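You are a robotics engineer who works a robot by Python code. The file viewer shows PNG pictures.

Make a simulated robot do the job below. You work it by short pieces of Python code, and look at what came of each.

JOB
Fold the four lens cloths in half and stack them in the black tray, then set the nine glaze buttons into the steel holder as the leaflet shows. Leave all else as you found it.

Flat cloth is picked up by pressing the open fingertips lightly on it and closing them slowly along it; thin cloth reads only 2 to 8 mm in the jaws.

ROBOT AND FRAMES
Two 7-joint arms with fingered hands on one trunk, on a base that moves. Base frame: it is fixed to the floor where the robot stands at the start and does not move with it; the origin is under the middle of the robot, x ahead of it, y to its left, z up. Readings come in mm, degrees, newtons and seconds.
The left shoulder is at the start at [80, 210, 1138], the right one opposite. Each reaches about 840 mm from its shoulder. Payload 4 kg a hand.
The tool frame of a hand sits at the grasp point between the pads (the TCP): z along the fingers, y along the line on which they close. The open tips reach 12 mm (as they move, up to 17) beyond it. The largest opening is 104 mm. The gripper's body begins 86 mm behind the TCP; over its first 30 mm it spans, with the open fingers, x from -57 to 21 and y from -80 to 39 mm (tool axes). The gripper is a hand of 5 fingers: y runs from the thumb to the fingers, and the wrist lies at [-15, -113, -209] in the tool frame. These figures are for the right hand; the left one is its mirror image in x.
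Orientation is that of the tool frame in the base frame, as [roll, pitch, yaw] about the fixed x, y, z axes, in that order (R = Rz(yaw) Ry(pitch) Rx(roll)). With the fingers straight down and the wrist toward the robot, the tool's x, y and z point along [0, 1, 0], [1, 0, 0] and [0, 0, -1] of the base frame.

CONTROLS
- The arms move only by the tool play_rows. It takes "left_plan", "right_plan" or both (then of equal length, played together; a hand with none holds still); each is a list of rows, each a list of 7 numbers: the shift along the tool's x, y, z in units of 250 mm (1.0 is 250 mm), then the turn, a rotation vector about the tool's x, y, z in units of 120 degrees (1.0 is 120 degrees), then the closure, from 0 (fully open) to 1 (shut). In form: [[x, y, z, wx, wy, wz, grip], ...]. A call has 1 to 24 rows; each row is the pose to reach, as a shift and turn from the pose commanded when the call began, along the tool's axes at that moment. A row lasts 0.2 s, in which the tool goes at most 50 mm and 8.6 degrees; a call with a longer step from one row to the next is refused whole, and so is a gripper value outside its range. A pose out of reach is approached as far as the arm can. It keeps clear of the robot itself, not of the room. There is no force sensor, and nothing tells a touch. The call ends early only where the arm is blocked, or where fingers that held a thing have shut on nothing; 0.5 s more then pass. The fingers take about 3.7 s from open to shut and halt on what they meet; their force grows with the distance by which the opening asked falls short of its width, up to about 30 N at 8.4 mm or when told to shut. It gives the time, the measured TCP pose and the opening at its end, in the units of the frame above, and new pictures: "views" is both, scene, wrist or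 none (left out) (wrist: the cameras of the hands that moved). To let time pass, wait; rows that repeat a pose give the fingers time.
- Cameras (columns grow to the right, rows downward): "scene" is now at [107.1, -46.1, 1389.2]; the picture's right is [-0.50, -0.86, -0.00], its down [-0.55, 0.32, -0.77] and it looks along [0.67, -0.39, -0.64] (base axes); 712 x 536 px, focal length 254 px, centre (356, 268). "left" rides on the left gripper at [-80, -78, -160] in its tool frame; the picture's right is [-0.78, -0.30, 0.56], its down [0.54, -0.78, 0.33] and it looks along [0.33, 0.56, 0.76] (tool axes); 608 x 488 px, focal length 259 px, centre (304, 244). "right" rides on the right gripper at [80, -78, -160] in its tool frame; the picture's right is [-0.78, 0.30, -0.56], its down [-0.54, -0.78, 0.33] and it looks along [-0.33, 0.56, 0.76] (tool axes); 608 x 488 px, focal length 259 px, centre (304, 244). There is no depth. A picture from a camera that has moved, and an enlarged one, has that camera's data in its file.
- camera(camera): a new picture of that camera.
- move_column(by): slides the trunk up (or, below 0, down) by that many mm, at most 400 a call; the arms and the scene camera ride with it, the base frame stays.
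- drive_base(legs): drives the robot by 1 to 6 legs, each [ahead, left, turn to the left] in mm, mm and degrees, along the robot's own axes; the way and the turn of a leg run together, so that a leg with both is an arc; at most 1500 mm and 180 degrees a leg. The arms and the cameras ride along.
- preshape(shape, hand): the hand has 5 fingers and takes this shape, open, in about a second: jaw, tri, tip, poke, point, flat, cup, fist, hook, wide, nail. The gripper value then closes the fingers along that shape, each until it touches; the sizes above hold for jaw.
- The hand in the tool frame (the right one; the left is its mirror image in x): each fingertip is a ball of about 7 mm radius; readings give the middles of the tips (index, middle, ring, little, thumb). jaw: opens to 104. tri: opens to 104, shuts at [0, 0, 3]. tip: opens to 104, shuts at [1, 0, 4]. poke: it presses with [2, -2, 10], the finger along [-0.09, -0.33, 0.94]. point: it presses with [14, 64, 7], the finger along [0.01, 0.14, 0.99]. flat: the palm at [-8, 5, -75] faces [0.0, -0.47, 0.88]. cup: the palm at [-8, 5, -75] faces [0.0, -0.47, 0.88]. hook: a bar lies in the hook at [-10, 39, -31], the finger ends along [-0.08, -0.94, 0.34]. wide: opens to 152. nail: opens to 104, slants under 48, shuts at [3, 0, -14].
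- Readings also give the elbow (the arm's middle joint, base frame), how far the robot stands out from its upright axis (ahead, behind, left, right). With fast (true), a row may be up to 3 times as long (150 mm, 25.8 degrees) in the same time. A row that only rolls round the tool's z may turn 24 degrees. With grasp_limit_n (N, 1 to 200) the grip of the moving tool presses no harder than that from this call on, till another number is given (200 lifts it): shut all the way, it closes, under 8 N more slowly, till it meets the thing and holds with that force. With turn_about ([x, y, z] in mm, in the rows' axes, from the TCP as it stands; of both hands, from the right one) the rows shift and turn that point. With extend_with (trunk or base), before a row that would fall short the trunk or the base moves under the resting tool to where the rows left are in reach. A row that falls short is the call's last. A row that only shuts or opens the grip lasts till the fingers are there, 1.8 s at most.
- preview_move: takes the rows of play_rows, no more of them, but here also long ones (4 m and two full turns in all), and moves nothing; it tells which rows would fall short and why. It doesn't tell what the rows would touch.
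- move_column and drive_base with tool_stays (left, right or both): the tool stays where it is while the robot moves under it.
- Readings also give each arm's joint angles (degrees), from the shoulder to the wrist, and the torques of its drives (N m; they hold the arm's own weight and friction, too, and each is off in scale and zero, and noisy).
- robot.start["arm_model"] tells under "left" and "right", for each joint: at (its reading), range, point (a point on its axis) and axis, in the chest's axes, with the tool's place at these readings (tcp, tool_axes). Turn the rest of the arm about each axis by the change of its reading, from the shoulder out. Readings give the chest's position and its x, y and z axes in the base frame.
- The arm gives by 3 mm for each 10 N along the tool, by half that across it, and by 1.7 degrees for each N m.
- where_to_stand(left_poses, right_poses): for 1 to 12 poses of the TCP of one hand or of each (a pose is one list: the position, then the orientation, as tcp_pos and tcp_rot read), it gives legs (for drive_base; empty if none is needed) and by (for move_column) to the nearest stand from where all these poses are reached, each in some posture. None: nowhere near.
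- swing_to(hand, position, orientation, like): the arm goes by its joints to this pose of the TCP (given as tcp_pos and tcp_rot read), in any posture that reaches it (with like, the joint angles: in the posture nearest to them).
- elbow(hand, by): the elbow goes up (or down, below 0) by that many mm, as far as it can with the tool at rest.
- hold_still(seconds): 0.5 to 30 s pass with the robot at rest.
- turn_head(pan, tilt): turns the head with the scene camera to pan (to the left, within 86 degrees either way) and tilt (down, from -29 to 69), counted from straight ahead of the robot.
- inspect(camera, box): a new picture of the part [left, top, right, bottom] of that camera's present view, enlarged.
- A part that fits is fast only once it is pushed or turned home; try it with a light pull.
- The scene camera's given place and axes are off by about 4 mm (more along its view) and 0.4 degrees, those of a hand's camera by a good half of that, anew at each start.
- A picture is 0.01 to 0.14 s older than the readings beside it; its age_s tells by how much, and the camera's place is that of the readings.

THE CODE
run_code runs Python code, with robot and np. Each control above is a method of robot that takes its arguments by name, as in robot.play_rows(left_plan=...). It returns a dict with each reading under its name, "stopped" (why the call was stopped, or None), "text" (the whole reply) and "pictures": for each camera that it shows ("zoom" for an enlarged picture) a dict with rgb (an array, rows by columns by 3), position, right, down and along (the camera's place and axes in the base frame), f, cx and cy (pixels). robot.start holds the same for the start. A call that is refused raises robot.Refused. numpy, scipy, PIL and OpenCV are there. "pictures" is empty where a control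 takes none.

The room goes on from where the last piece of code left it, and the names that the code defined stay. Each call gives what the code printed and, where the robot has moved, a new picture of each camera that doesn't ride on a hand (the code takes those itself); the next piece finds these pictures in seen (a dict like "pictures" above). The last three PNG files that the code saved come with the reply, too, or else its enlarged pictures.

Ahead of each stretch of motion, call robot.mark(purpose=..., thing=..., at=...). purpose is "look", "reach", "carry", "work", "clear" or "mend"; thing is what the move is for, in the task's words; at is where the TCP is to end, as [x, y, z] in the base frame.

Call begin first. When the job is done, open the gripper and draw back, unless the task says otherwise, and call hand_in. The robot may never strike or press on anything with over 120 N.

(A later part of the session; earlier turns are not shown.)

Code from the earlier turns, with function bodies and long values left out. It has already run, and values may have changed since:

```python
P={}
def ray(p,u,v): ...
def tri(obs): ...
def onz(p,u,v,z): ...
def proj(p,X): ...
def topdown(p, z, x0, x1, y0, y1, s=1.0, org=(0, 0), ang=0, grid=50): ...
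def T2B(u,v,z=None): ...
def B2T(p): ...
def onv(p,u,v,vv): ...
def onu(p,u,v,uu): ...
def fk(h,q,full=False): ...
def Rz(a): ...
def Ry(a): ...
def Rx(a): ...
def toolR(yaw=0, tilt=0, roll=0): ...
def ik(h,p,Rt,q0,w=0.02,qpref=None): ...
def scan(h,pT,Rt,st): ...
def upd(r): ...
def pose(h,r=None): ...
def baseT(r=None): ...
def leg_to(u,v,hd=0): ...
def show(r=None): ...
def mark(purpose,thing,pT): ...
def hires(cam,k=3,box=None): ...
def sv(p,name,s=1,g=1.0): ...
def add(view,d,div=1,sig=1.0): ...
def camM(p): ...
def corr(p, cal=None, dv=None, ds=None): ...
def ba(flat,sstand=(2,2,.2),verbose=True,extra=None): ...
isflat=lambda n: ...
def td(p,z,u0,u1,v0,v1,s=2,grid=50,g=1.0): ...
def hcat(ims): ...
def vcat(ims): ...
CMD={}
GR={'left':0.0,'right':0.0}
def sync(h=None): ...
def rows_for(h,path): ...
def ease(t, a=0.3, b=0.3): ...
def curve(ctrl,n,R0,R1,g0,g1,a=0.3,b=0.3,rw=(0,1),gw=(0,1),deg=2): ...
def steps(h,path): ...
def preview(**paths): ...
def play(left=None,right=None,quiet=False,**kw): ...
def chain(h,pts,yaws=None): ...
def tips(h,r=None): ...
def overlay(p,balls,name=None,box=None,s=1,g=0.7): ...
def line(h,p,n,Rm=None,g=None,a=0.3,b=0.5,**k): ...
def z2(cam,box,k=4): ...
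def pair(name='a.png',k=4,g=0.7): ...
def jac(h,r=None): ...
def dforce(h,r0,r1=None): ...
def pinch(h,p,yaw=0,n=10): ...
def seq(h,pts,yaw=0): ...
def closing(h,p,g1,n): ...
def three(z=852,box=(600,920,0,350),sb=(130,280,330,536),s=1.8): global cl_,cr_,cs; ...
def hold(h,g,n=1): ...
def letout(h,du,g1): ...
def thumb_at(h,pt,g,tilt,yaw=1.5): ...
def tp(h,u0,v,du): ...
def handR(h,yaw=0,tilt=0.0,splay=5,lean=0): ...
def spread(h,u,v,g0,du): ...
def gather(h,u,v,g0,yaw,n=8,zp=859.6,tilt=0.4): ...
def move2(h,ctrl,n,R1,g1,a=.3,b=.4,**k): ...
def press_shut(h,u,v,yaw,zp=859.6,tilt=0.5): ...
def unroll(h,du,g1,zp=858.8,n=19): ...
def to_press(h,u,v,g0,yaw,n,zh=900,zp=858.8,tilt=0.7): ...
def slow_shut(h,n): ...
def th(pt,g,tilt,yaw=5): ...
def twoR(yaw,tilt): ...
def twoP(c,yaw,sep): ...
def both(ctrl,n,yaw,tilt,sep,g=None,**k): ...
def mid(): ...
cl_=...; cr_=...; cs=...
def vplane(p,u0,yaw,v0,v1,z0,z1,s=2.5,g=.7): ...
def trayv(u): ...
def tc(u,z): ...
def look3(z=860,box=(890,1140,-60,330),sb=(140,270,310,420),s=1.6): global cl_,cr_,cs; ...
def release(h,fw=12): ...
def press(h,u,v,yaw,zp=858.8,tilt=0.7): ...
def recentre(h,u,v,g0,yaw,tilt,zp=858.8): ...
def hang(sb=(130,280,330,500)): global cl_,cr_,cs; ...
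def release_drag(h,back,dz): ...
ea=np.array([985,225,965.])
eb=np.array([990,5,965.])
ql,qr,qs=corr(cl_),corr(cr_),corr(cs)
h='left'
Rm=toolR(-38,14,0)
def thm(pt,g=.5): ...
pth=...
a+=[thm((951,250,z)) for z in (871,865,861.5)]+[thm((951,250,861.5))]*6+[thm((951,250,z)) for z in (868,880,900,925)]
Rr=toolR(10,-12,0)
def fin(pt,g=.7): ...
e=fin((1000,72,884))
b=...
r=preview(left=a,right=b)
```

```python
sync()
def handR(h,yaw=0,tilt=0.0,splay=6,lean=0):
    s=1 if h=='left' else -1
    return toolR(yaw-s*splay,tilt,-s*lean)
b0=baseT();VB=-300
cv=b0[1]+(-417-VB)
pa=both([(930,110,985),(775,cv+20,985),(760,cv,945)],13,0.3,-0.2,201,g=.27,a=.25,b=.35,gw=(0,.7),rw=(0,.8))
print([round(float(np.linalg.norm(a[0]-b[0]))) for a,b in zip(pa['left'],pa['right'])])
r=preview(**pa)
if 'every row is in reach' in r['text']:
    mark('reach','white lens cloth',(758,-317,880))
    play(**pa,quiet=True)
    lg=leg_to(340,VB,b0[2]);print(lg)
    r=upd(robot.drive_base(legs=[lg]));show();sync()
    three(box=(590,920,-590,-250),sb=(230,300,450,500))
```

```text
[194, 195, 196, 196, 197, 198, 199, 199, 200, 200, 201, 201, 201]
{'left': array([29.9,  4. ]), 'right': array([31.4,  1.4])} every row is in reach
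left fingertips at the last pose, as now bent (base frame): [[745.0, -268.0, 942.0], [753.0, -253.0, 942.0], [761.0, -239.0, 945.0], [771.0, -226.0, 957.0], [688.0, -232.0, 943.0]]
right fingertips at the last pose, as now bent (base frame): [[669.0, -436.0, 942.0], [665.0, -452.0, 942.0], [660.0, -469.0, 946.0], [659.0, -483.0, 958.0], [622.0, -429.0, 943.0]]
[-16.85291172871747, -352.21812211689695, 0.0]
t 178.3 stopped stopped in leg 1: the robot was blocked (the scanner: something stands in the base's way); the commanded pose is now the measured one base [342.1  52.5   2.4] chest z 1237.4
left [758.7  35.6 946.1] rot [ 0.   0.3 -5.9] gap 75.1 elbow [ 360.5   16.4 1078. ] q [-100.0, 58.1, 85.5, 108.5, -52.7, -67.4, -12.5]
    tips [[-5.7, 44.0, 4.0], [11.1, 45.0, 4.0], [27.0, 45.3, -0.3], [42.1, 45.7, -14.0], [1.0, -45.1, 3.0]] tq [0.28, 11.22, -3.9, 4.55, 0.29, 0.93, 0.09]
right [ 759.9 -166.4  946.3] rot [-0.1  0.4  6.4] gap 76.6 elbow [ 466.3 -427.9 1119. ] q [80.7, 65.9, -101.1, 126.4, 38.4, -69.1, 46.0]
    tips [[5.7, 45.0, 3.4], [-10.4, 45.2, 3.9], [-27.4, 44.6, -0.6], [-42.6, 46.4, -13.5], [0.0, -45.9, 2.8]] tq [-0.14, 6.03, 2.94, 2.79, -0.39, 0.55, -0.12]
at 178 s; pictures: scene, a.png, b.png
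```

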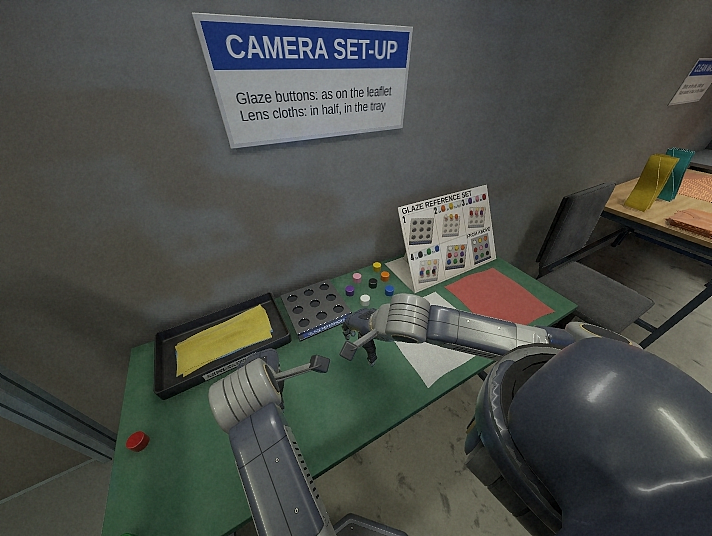

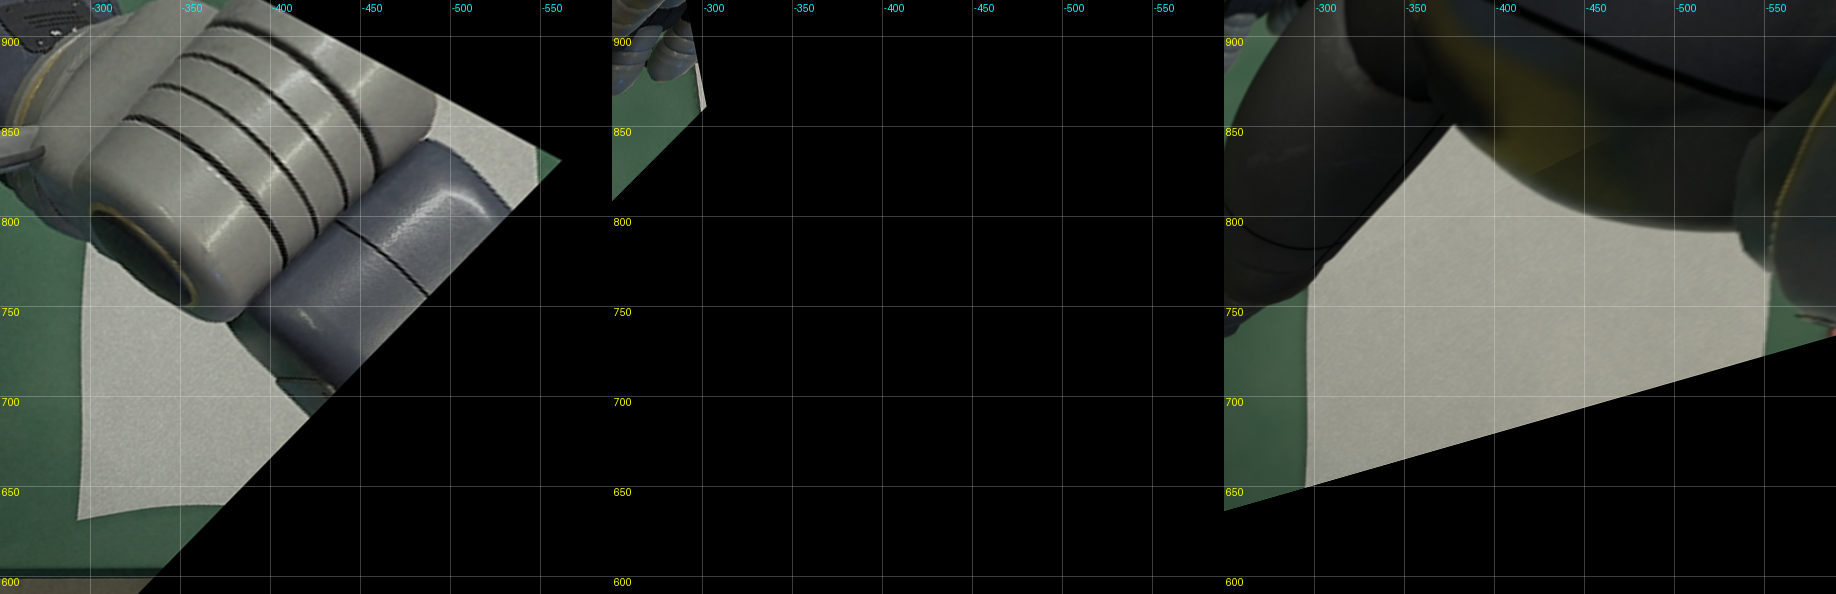

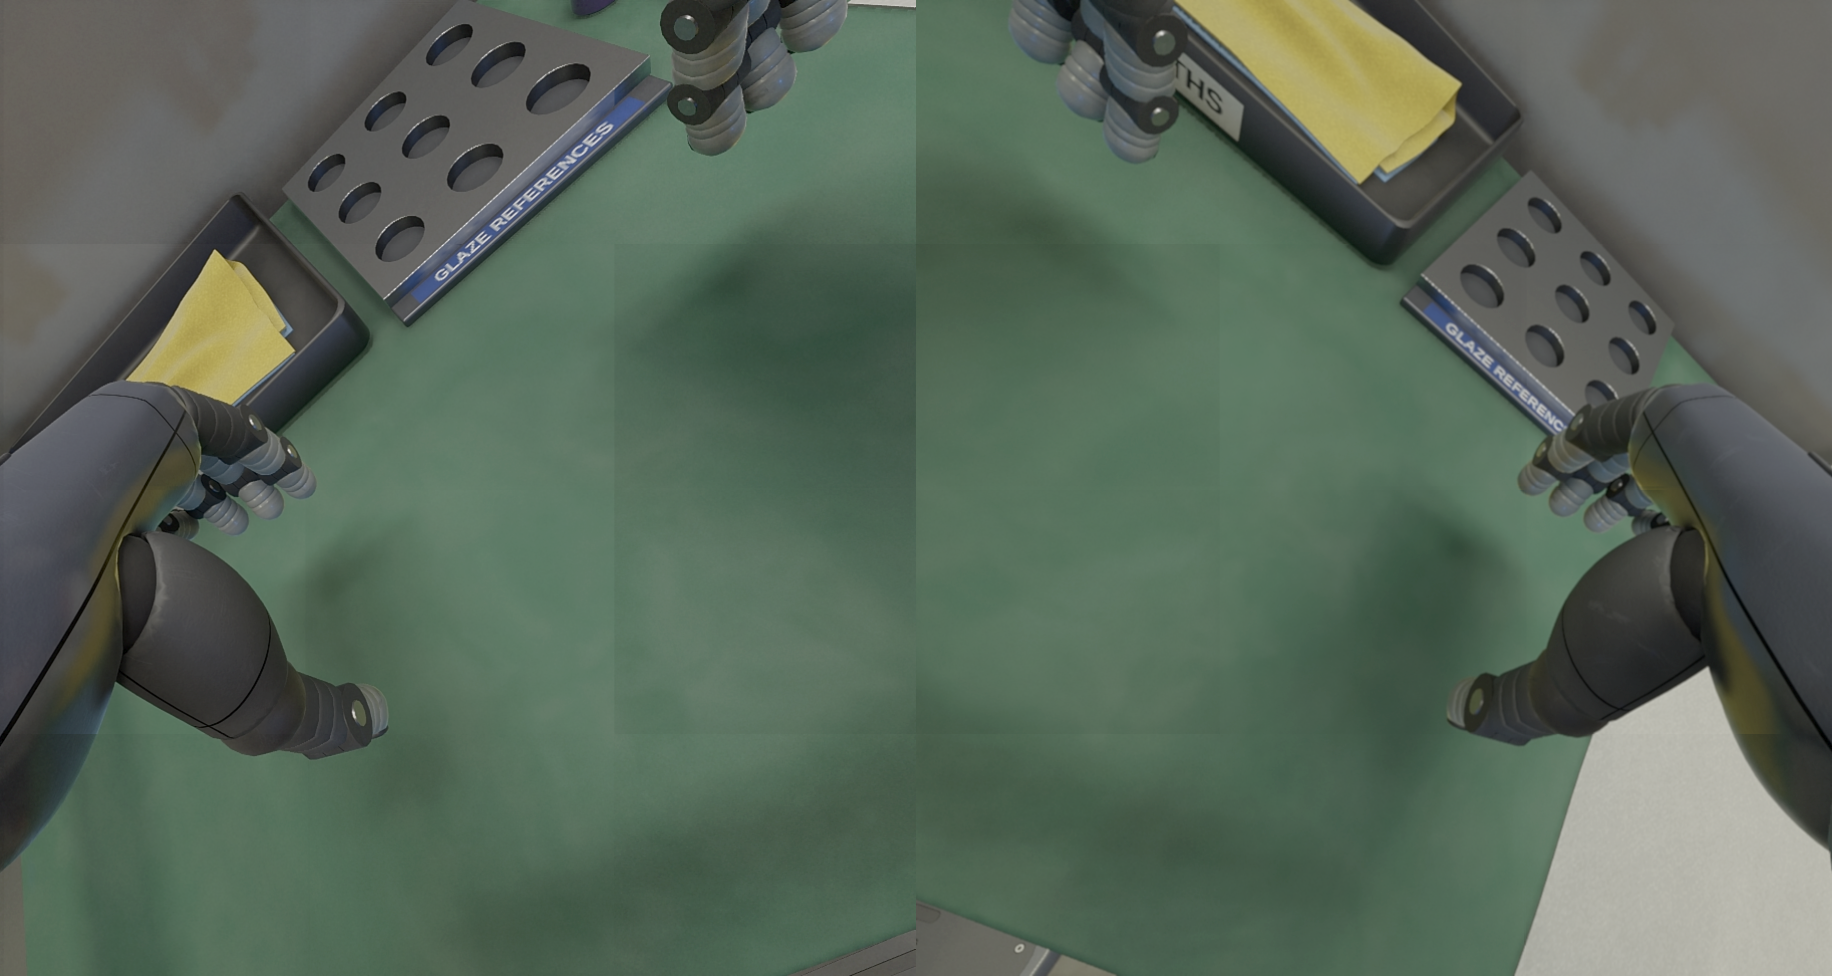

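```python
b0=baseT()
d1=Rz(-b0[2])[:2,:2]@np.array([-20,-45.]);d2=Rz(-b0[2])[:2,:2]@np.array([0,VB-b0[1]+45.])
mark('reach','white lens cloth',(740,-317,946))
r=upd(robot.drive_base(legs=[[float(d1[0]),float(d1[1]),0],[float(d2[0]),float(d2[1]),0]]));show();sync()
if not r['stopped']: three(box=(590,920,-590,-250),sb=(230,300,450,500))
```

```text
t 181.5 stopped None base [ 320.3 -300.9    1.9] chest z 1237.4
left [ 736.9 -317.9  946.1] rot [ 0.1  0.3 -6.1] gap 75.1 elbow [ 338.7 -334.5 1078. ] q [-100.0, 58.1, 85.5, 108.5, -52.7, -67.4, -12.5]
    tips [[-5.7, 44.0, 4.0], [11.1, 45.0, 4.0], [27.0, 45.3, -0.3], [42.1, 45.7, -14.0], [0.4, -45.0, 3.2]] tq [0.28, 11.24, -3.88, 4.99, 0.37, 0.83, 0.04]
right [ 737.4 -519.9  945.9] rot [-0.   0.4  6.2] gap 76.8 elbow [ 442.6 -779.6 1119. ] q [80.8, 65.9, -101.2, 126.3, 38.5, -69.1, 46.0]
    tips [[5.7, 45.0, 3.4], [-10.4, 45.2, 3.9], [-27.4, 44.6, -0.6], [-42.6, 46.4, -13.5], [0.0, -45.9, 2.8]] tq [-0.57, 6.39, 3.15, 3.22, -0.48, 0.5, -0.07]
at 182 s; pictures: scene, a.png, b.png
```

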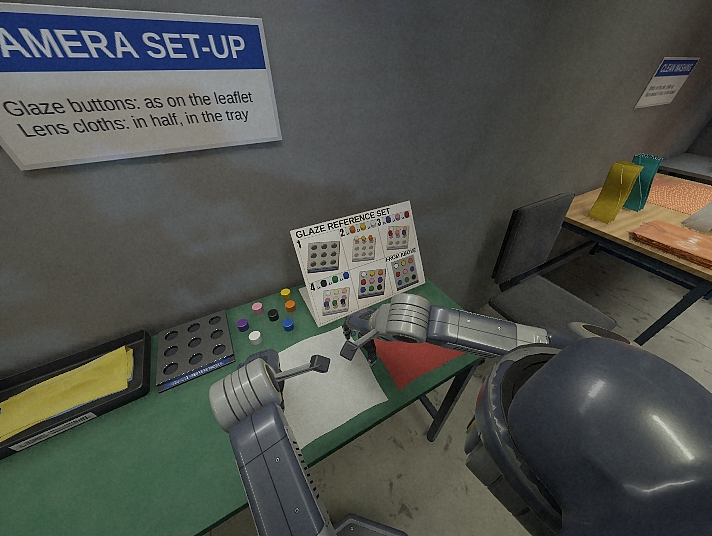

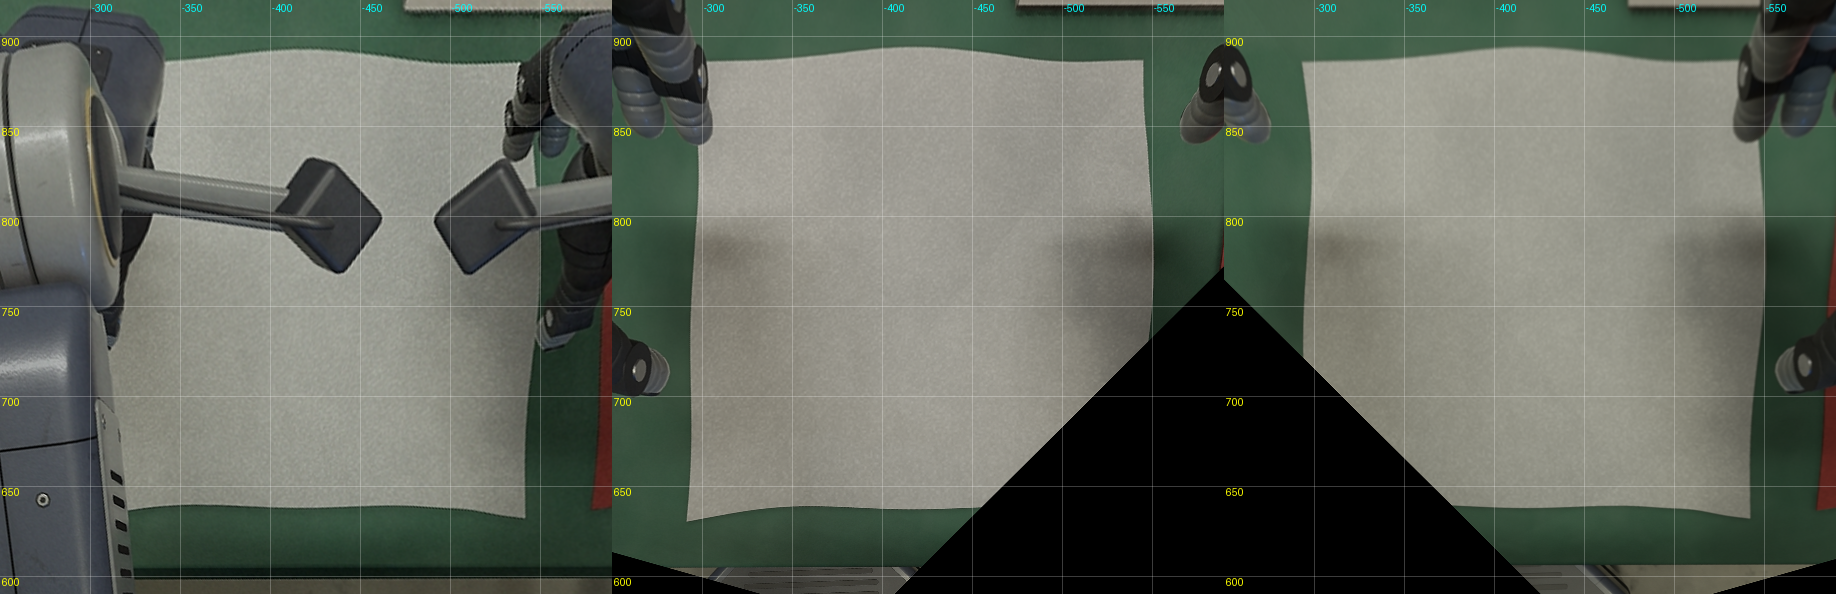

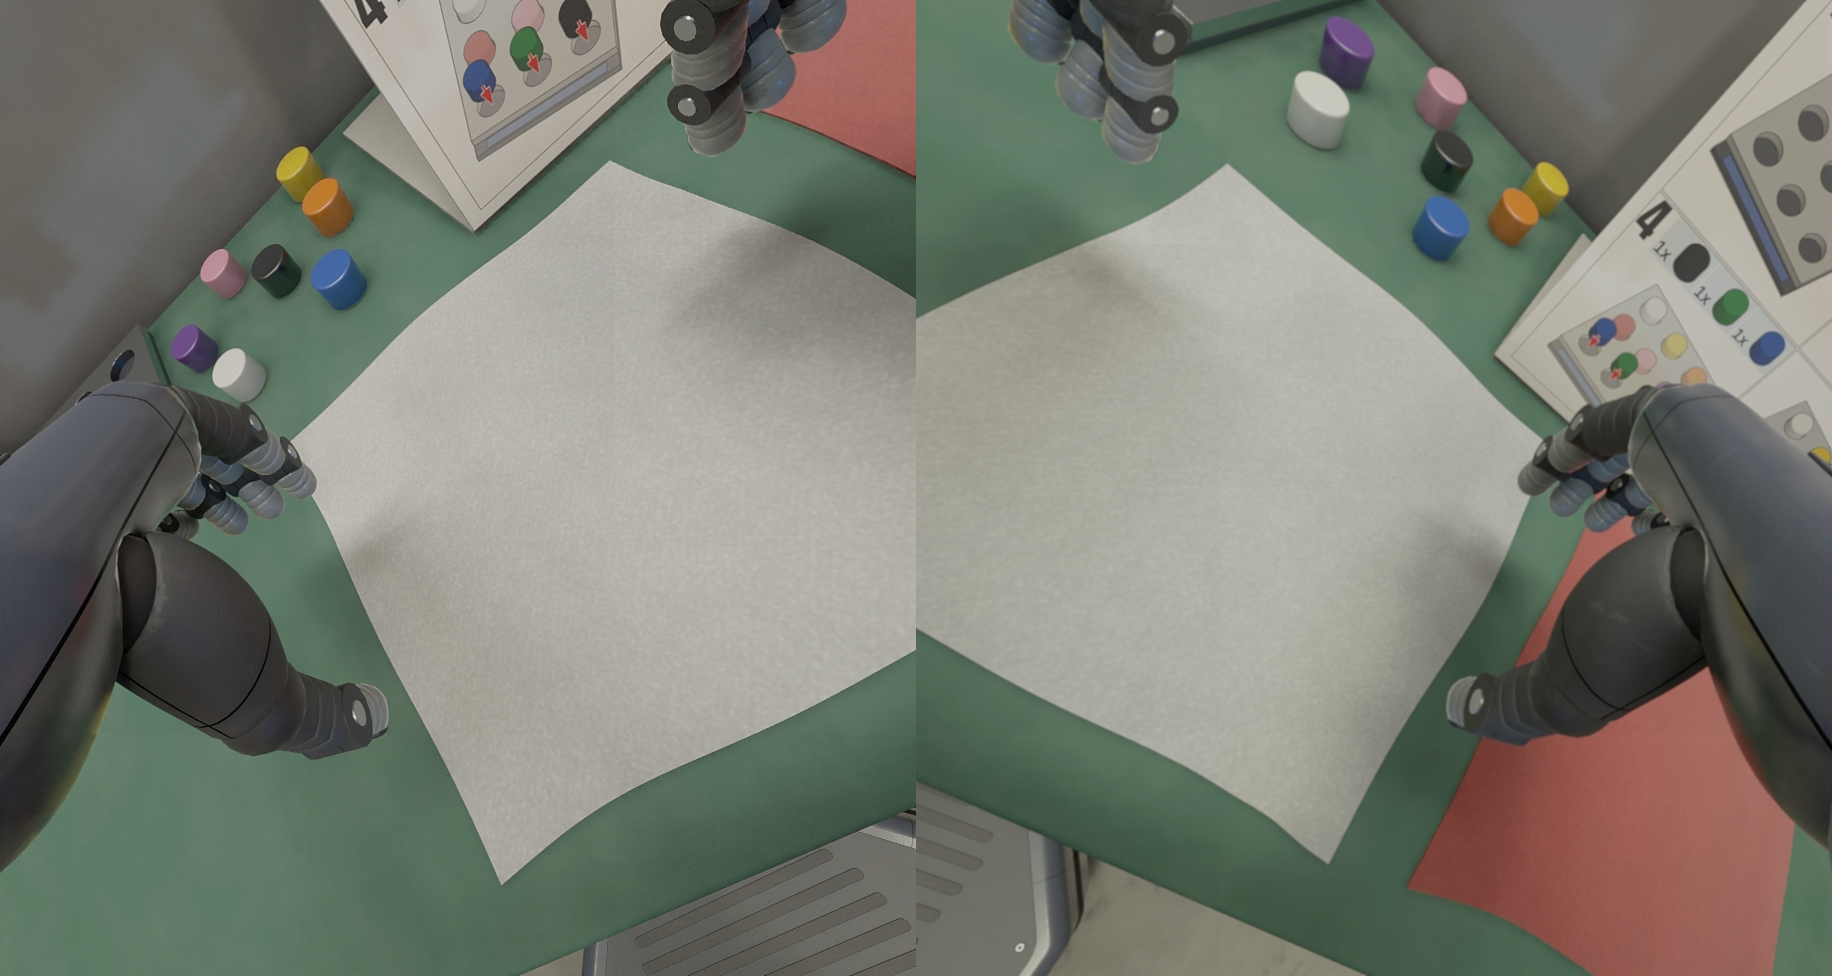

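```python
P['l3']=hires('left',5,(225,55,400,210));P['r3']=hires('right',5,(170,0,345,140));P['s3']=hires('scene',6,(150,275,310,400))
P['leaf']=hires('scene',6,(280,195,435,335))
def descend_shut(h,u,v,yaw,tilt=0.0,zp=858.8):
    R1=handR(h,yaw,tilt);g0=GR[h];p0=CMD[h][0]
    pth=curve([p0,[u,v,(p0[2]+872)/2],[u,v,870]],6,CMD[h][1],R1,g0,g0,.3,.5,rw=(0,.7))
    return pth+[(np.array([u,v,z]),R1,g0) for z in (865,861,zp)]+[(np.array([u,v,zp]),R1,1)]*2
a=descend_shut('left',761.5,-321.5,0);b=descend_shut('right',761.5,-522.5,0)
r=preview(left=a,right=b)
if 'every row is in reach' in r['text']:
    mark('work','white lens cloth',a[-1][0])
    play(left=a,right=b)
    for h in ['left','right']: print(h,tips(h)[[0,1,4]].ravel())
    three(box=(590,920,-590,-250),sb=(230,300,450,500));sv(P['leaf'],'c.png',1.3,.8)
```

```text
{'left': array([18.2,  0.1]), 'right': array([18.1,  0.1])} every row is in reach
left fingertips at the last pose, as now bent (base frame): [[625.0, -605.0, 855.0], [634.0, -591.0, 855.0], [642.0, -576.0, 858.0], [649.0, -564.0, 872.0], [549.0, -559.0, 855.0]]
right fingertips at the last pose, as now bent (base frame): [[559.0, -773.0, 855.0], [555.0, -789.0, 855.0], [550.0, -805.0, 859.0], [547.0, -820.0, 872.0], [470.0, -754.0, 856.0]]
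STOPPED time_s: 187.7
left_tcp_pos: [588.1, -579.3, 863.1]
left_tcp_rot: [179.8, 0.2, 62.2]
left_finger_gap: 10.7
left_shape: jaw
left_fingertips: [[-6.6, 1.9, 3.3], [11.4, 37.1, 4.3], [28.3, 2.7, 1.2], [43.5, 4.2, -11.6], [-0.6, -9.5, 4.5]]
left_joint angles: [-98.0, 49.8, 92.5, 97.0, -44.5, -55.7, -8.5]
left_joint torques: [0.79, 10.07, -3.22, 5.18, -0.13, 1.05, 0.05]
left_elbow: [209.0, -419.0, 1045.0]
right_tcp_pos: [515.0, -766.1, 863.9]
right_tcp_rot: [179.5, 0.2, 74.2]
right_finger_gap: 10.9
right_shape: jaw
right_fingertips: [[5.2, 9.7, 2.4], [-12.4, 15.0, 3.3], [-27.1, 9.6, 0.1], [-43.5, 39.4, -11.8], [-3.9, 6.3, -4.7]]
right_joint angles: [81.5, 57.0, -112.2, 113.8, 25.4, -57.2, 44.9]
right_joint torques: [0.34, 6.43, 2.74, 2.02, -0.54, 0.22, -0.23]
right_elbow: [125.0, -868.0, 1081.0]
left joints allow a turn about the tool's z of: [180.0, -160.0]
right joints allow a turn about the tool's z of: [70.0, -30.0]
trunk travel left (down, up): [-614.0, 226.0]
robot x, y, heading: [186.3, -398.0, -19.8]
stands out: [510.0, 270.0, 290.0, 540.0]
chest position: [187.6, -397.4, 1238.2]
chest axes: [[0.9417, -0.3364, -0.0003], [0.3364, 0.9417, 0.0011], [-0.0001, -0.0011, 1.0]]
head pan, tilt: [-30.2, 39.4]
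stopped in row 11 (left hand): the held thing left the tool; the commanded pose is now the measured one
t 187.7 stopped stopped in row 11 (left hand): the held thing left the tool; the commanded pose is now the measured one base [ 320.3 -300.9    1.9] chest z 1238.2
left [ 760.6 -320.8  863.1] rot [-0.2 -0.2 -6.1] gap 10.7 elbow [ 349.1 -312.  1045. ] q [-98.0, 49.8, 92.5, 97.0, -44.5, -55.7, -8.5]
    tips [[-6.6, 1.9, 3.3], [11.4, 37.1, 4.3], [28.3, 2.7, 1.2], [43.5, 4.2, -11.6], [-0.6, -9.5, 4.5]] tq [0.79, 10.07, -3.22, 5.18, -0.13, 1.05, 0.05]
right [ 761.8 -521.4  863.9] rot [-0.2 -0.5  5.9] gap 10.9 elbow [ 437.1 -760.3 1081. ] q [81.5, 57.0, -112.2, 113.8, 25.4, -57.2, 44.9]
    tips [[5.2, 9.7, 2.4], [-12.4, 15.0, 3.3], [-27.1, 9.6, 0.1], [-43.5, 39.4, -11.8], [-3.9, 6.3, -4.7]] tq [0.34, 6.43, 2.74, 2.02, -0.54, 0.22, -0.23]
left err [0. 0. 0.] [0. 0. 0.]
right err [0. 0. 0.] [0. 0. 0.]
left [ 761.8 -327.6  859.8  798.7 -313.4  858.9  751.1 -320.4  858.6]
right [ 770.9 -515.2  861.6  778.  -532.2  860.8  768.4 -524.6  868.7]
at 189 s; pictures: scene, a.png, b.png, c.png
```

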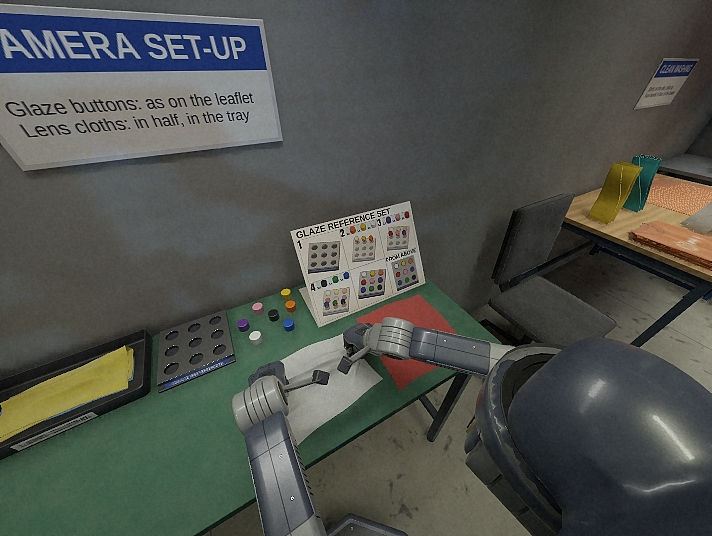

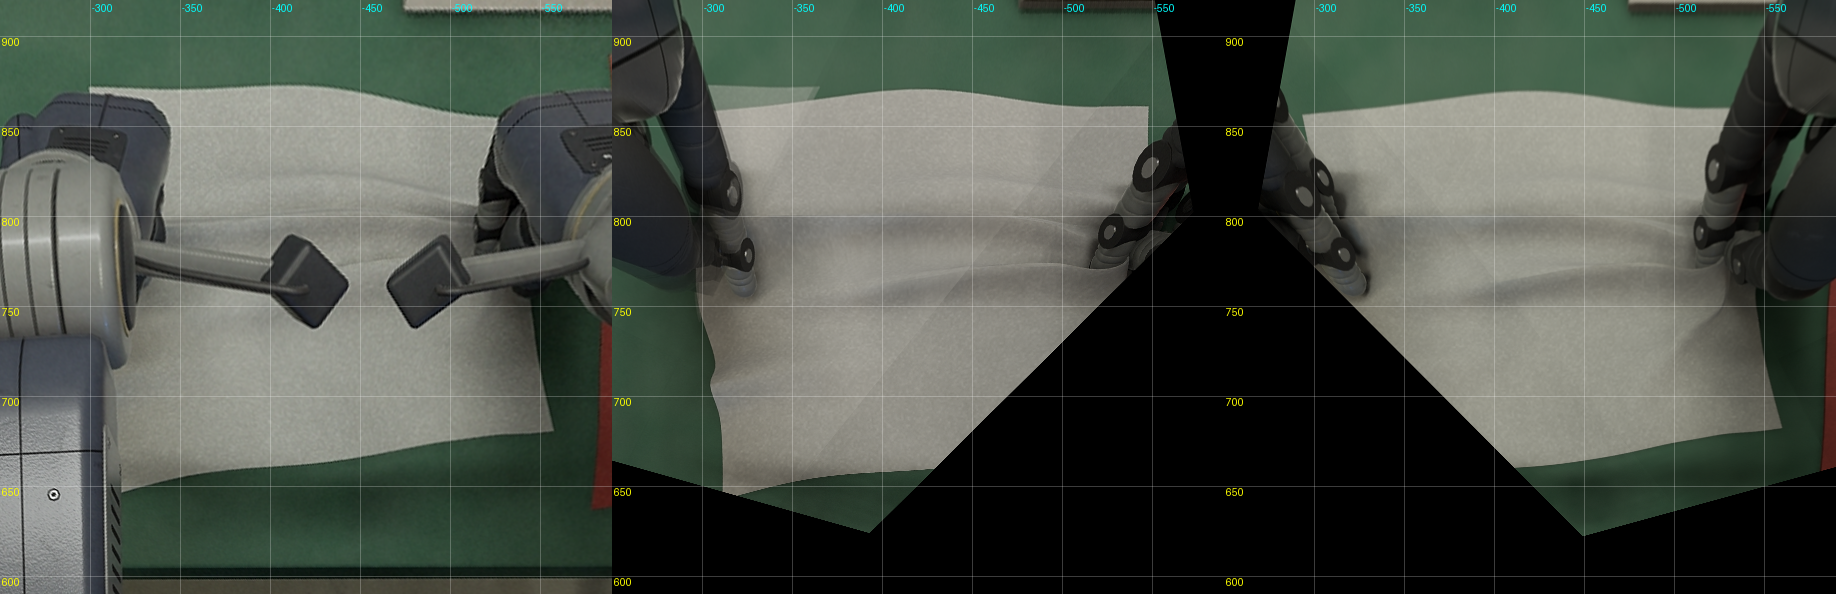

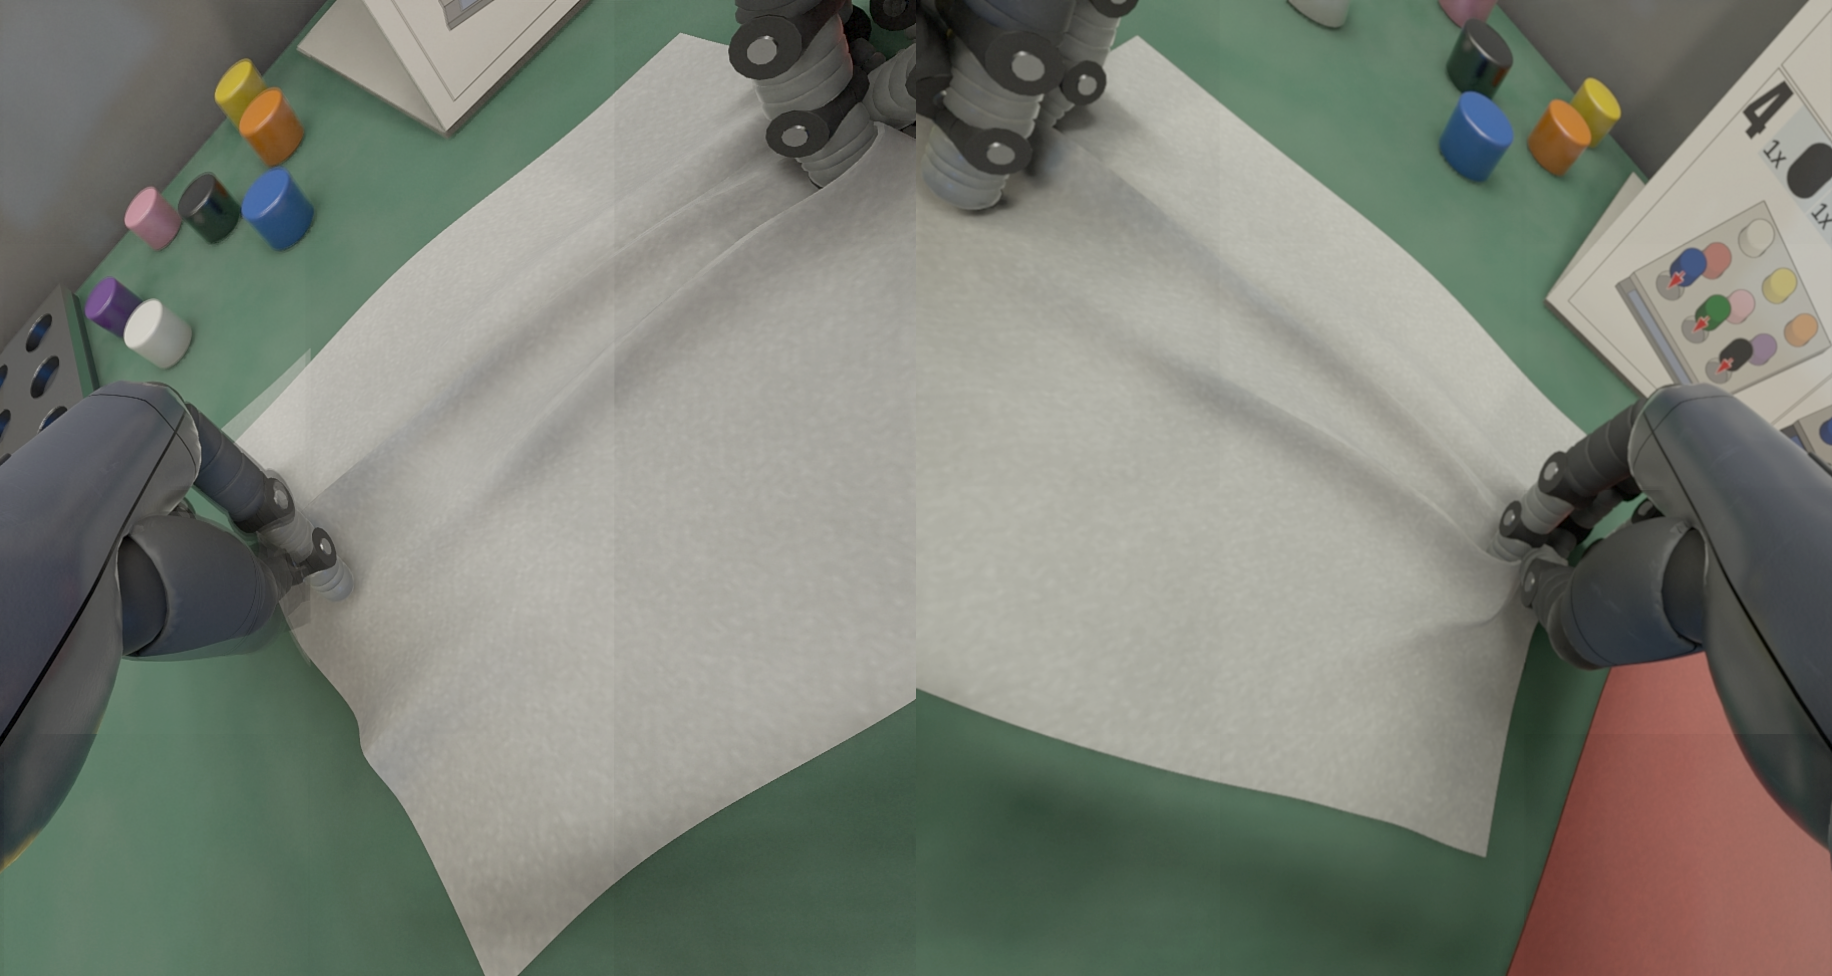

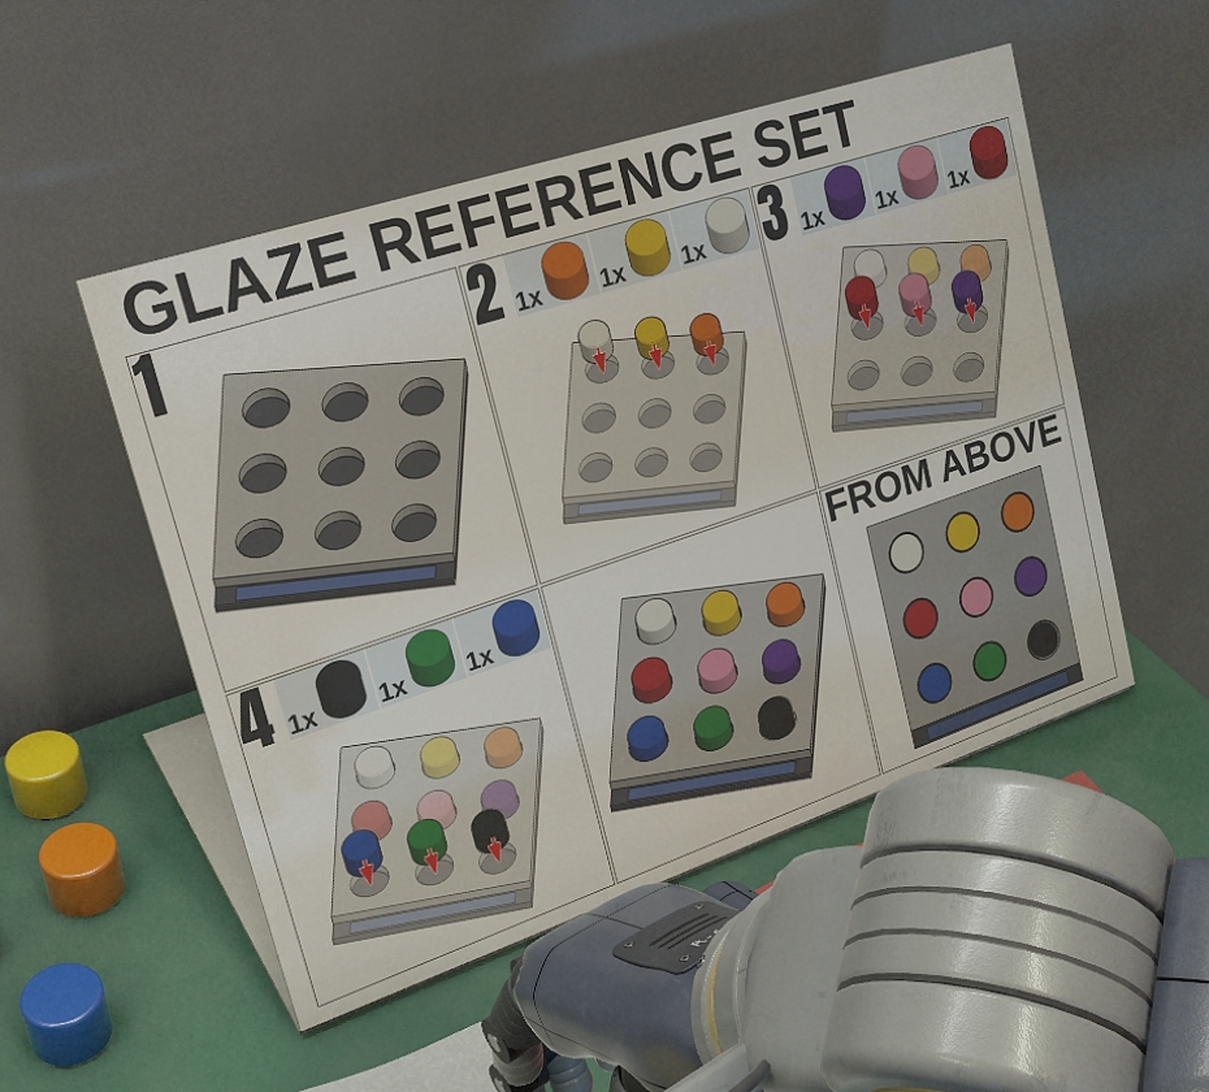

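```python
three(box=(590,920,-590,-250),sb=(230,300,450,500))
r=robot.camera(camera='left');print(r['text'][:900])
```

```text
taken
at 189 s; pictures: a.png, b.png
```

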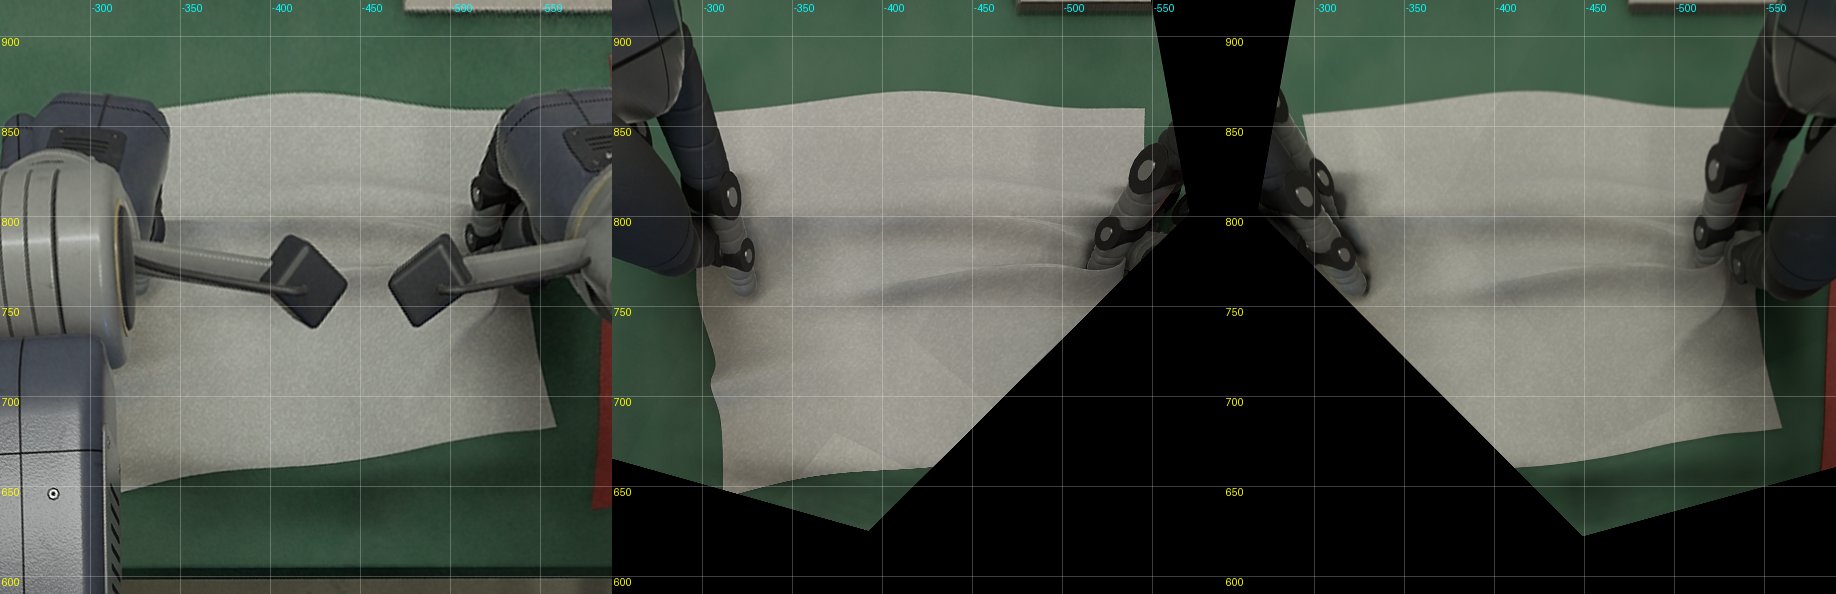

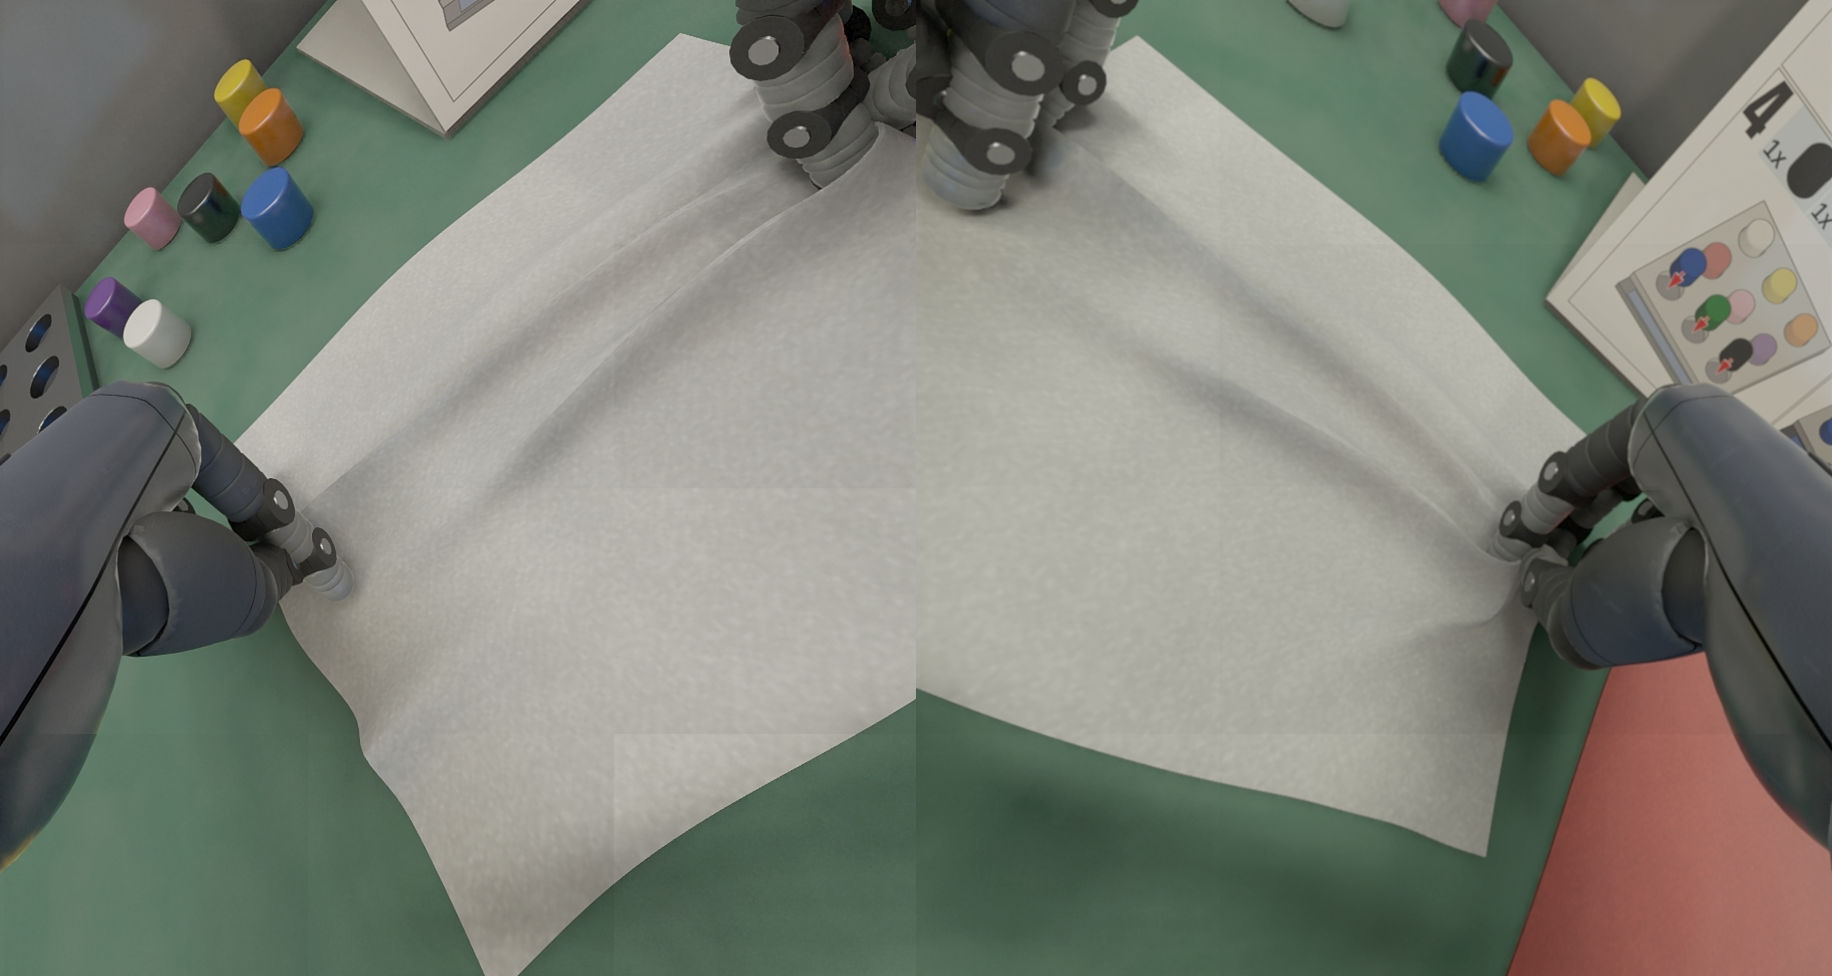

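```python
GR['left']=GR['right']=1.0
h='left';p0,R0=CMD[h];Rf=handR(h,0,-4)
def fin(pt,g=.3,Rm=Rf): return (np.array(pt,float)-Rm@[3,(7+52*(1-g)),4.0],Rm,g)
e=fin((818,-319,868))
pth=[(p0+[0,0,6],R0,1.0)]+curve([p0+[0,0,6],p0+[0,0,30],e[0]+[0,0,22],e[0]],12,R0,Rf,1,.3,.2,.4,gw=(0,.9),rw=(0,.8))
pth+=[fin((818,-319,z)) for z in (861,857)]+[fin((818+26*f,-319,857)) for f in (.15,.45,.8,1)]+[fin((844,-319,z)) for z in (862,870)]
pth+=[(np.array([785,-324,879.]),handR(h,0,-1.5),.3),(np.array([768,-326,880.]),handR(h,0,.4),.3)]
mark('mend','white lens cloth',pth[-1][0])
play(left=pth)
three(box=(590,920,-590,-250),sb=(230,300,450,500))
```

```text
t 194.5 stopped None base [ 320.3 -300.9    1.9] chest z 1238.9
left [ 769.3 -326.4  878.6] rot [-0.1 -0.5 -6.1] gap 73.0 elbow [ 357.6 -317.2 1050. ] q [-95.9, 51.0, 89.2, 96.6, -46.1, -57.6, -8.0]
    tips [[-5.9, 43.9, 3.3], [10.7, 43.5, 3.9], [27.4, 44.0, -0.1], [42.7, 45.1, -13.3], [-0.4, -44.0, 3.0]] tq [-0.02, 11.27, -3.71, 5.58, 0.08, 1.04, 0.13]
right [ 762.9 -522.4  863.6] rot [-0.3 -0.5  5.8] gap 7.0 elbow [ 437.1 -760.3 1081. ] q [81.4, 56.9, -112.2, 113.6, 25.2, -57.2, 44.9]
    tips [[8.0, 4.6, 3.1], [-10.9, 17.4, 4.2], [-27.1, 6.8, -0.7], [-43.5, 39.4, -11.8], [-3.9, 7.2, -4.1]] tq [-0.01, 5.33, 2.25, 2.85, -0.31, 0.46, -0.16]
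left err [ 1.3 -0.4 -1.4] [-0.1 -0.1 -0.1]
at 194 s; pictures: scene, a.png, b.png
```

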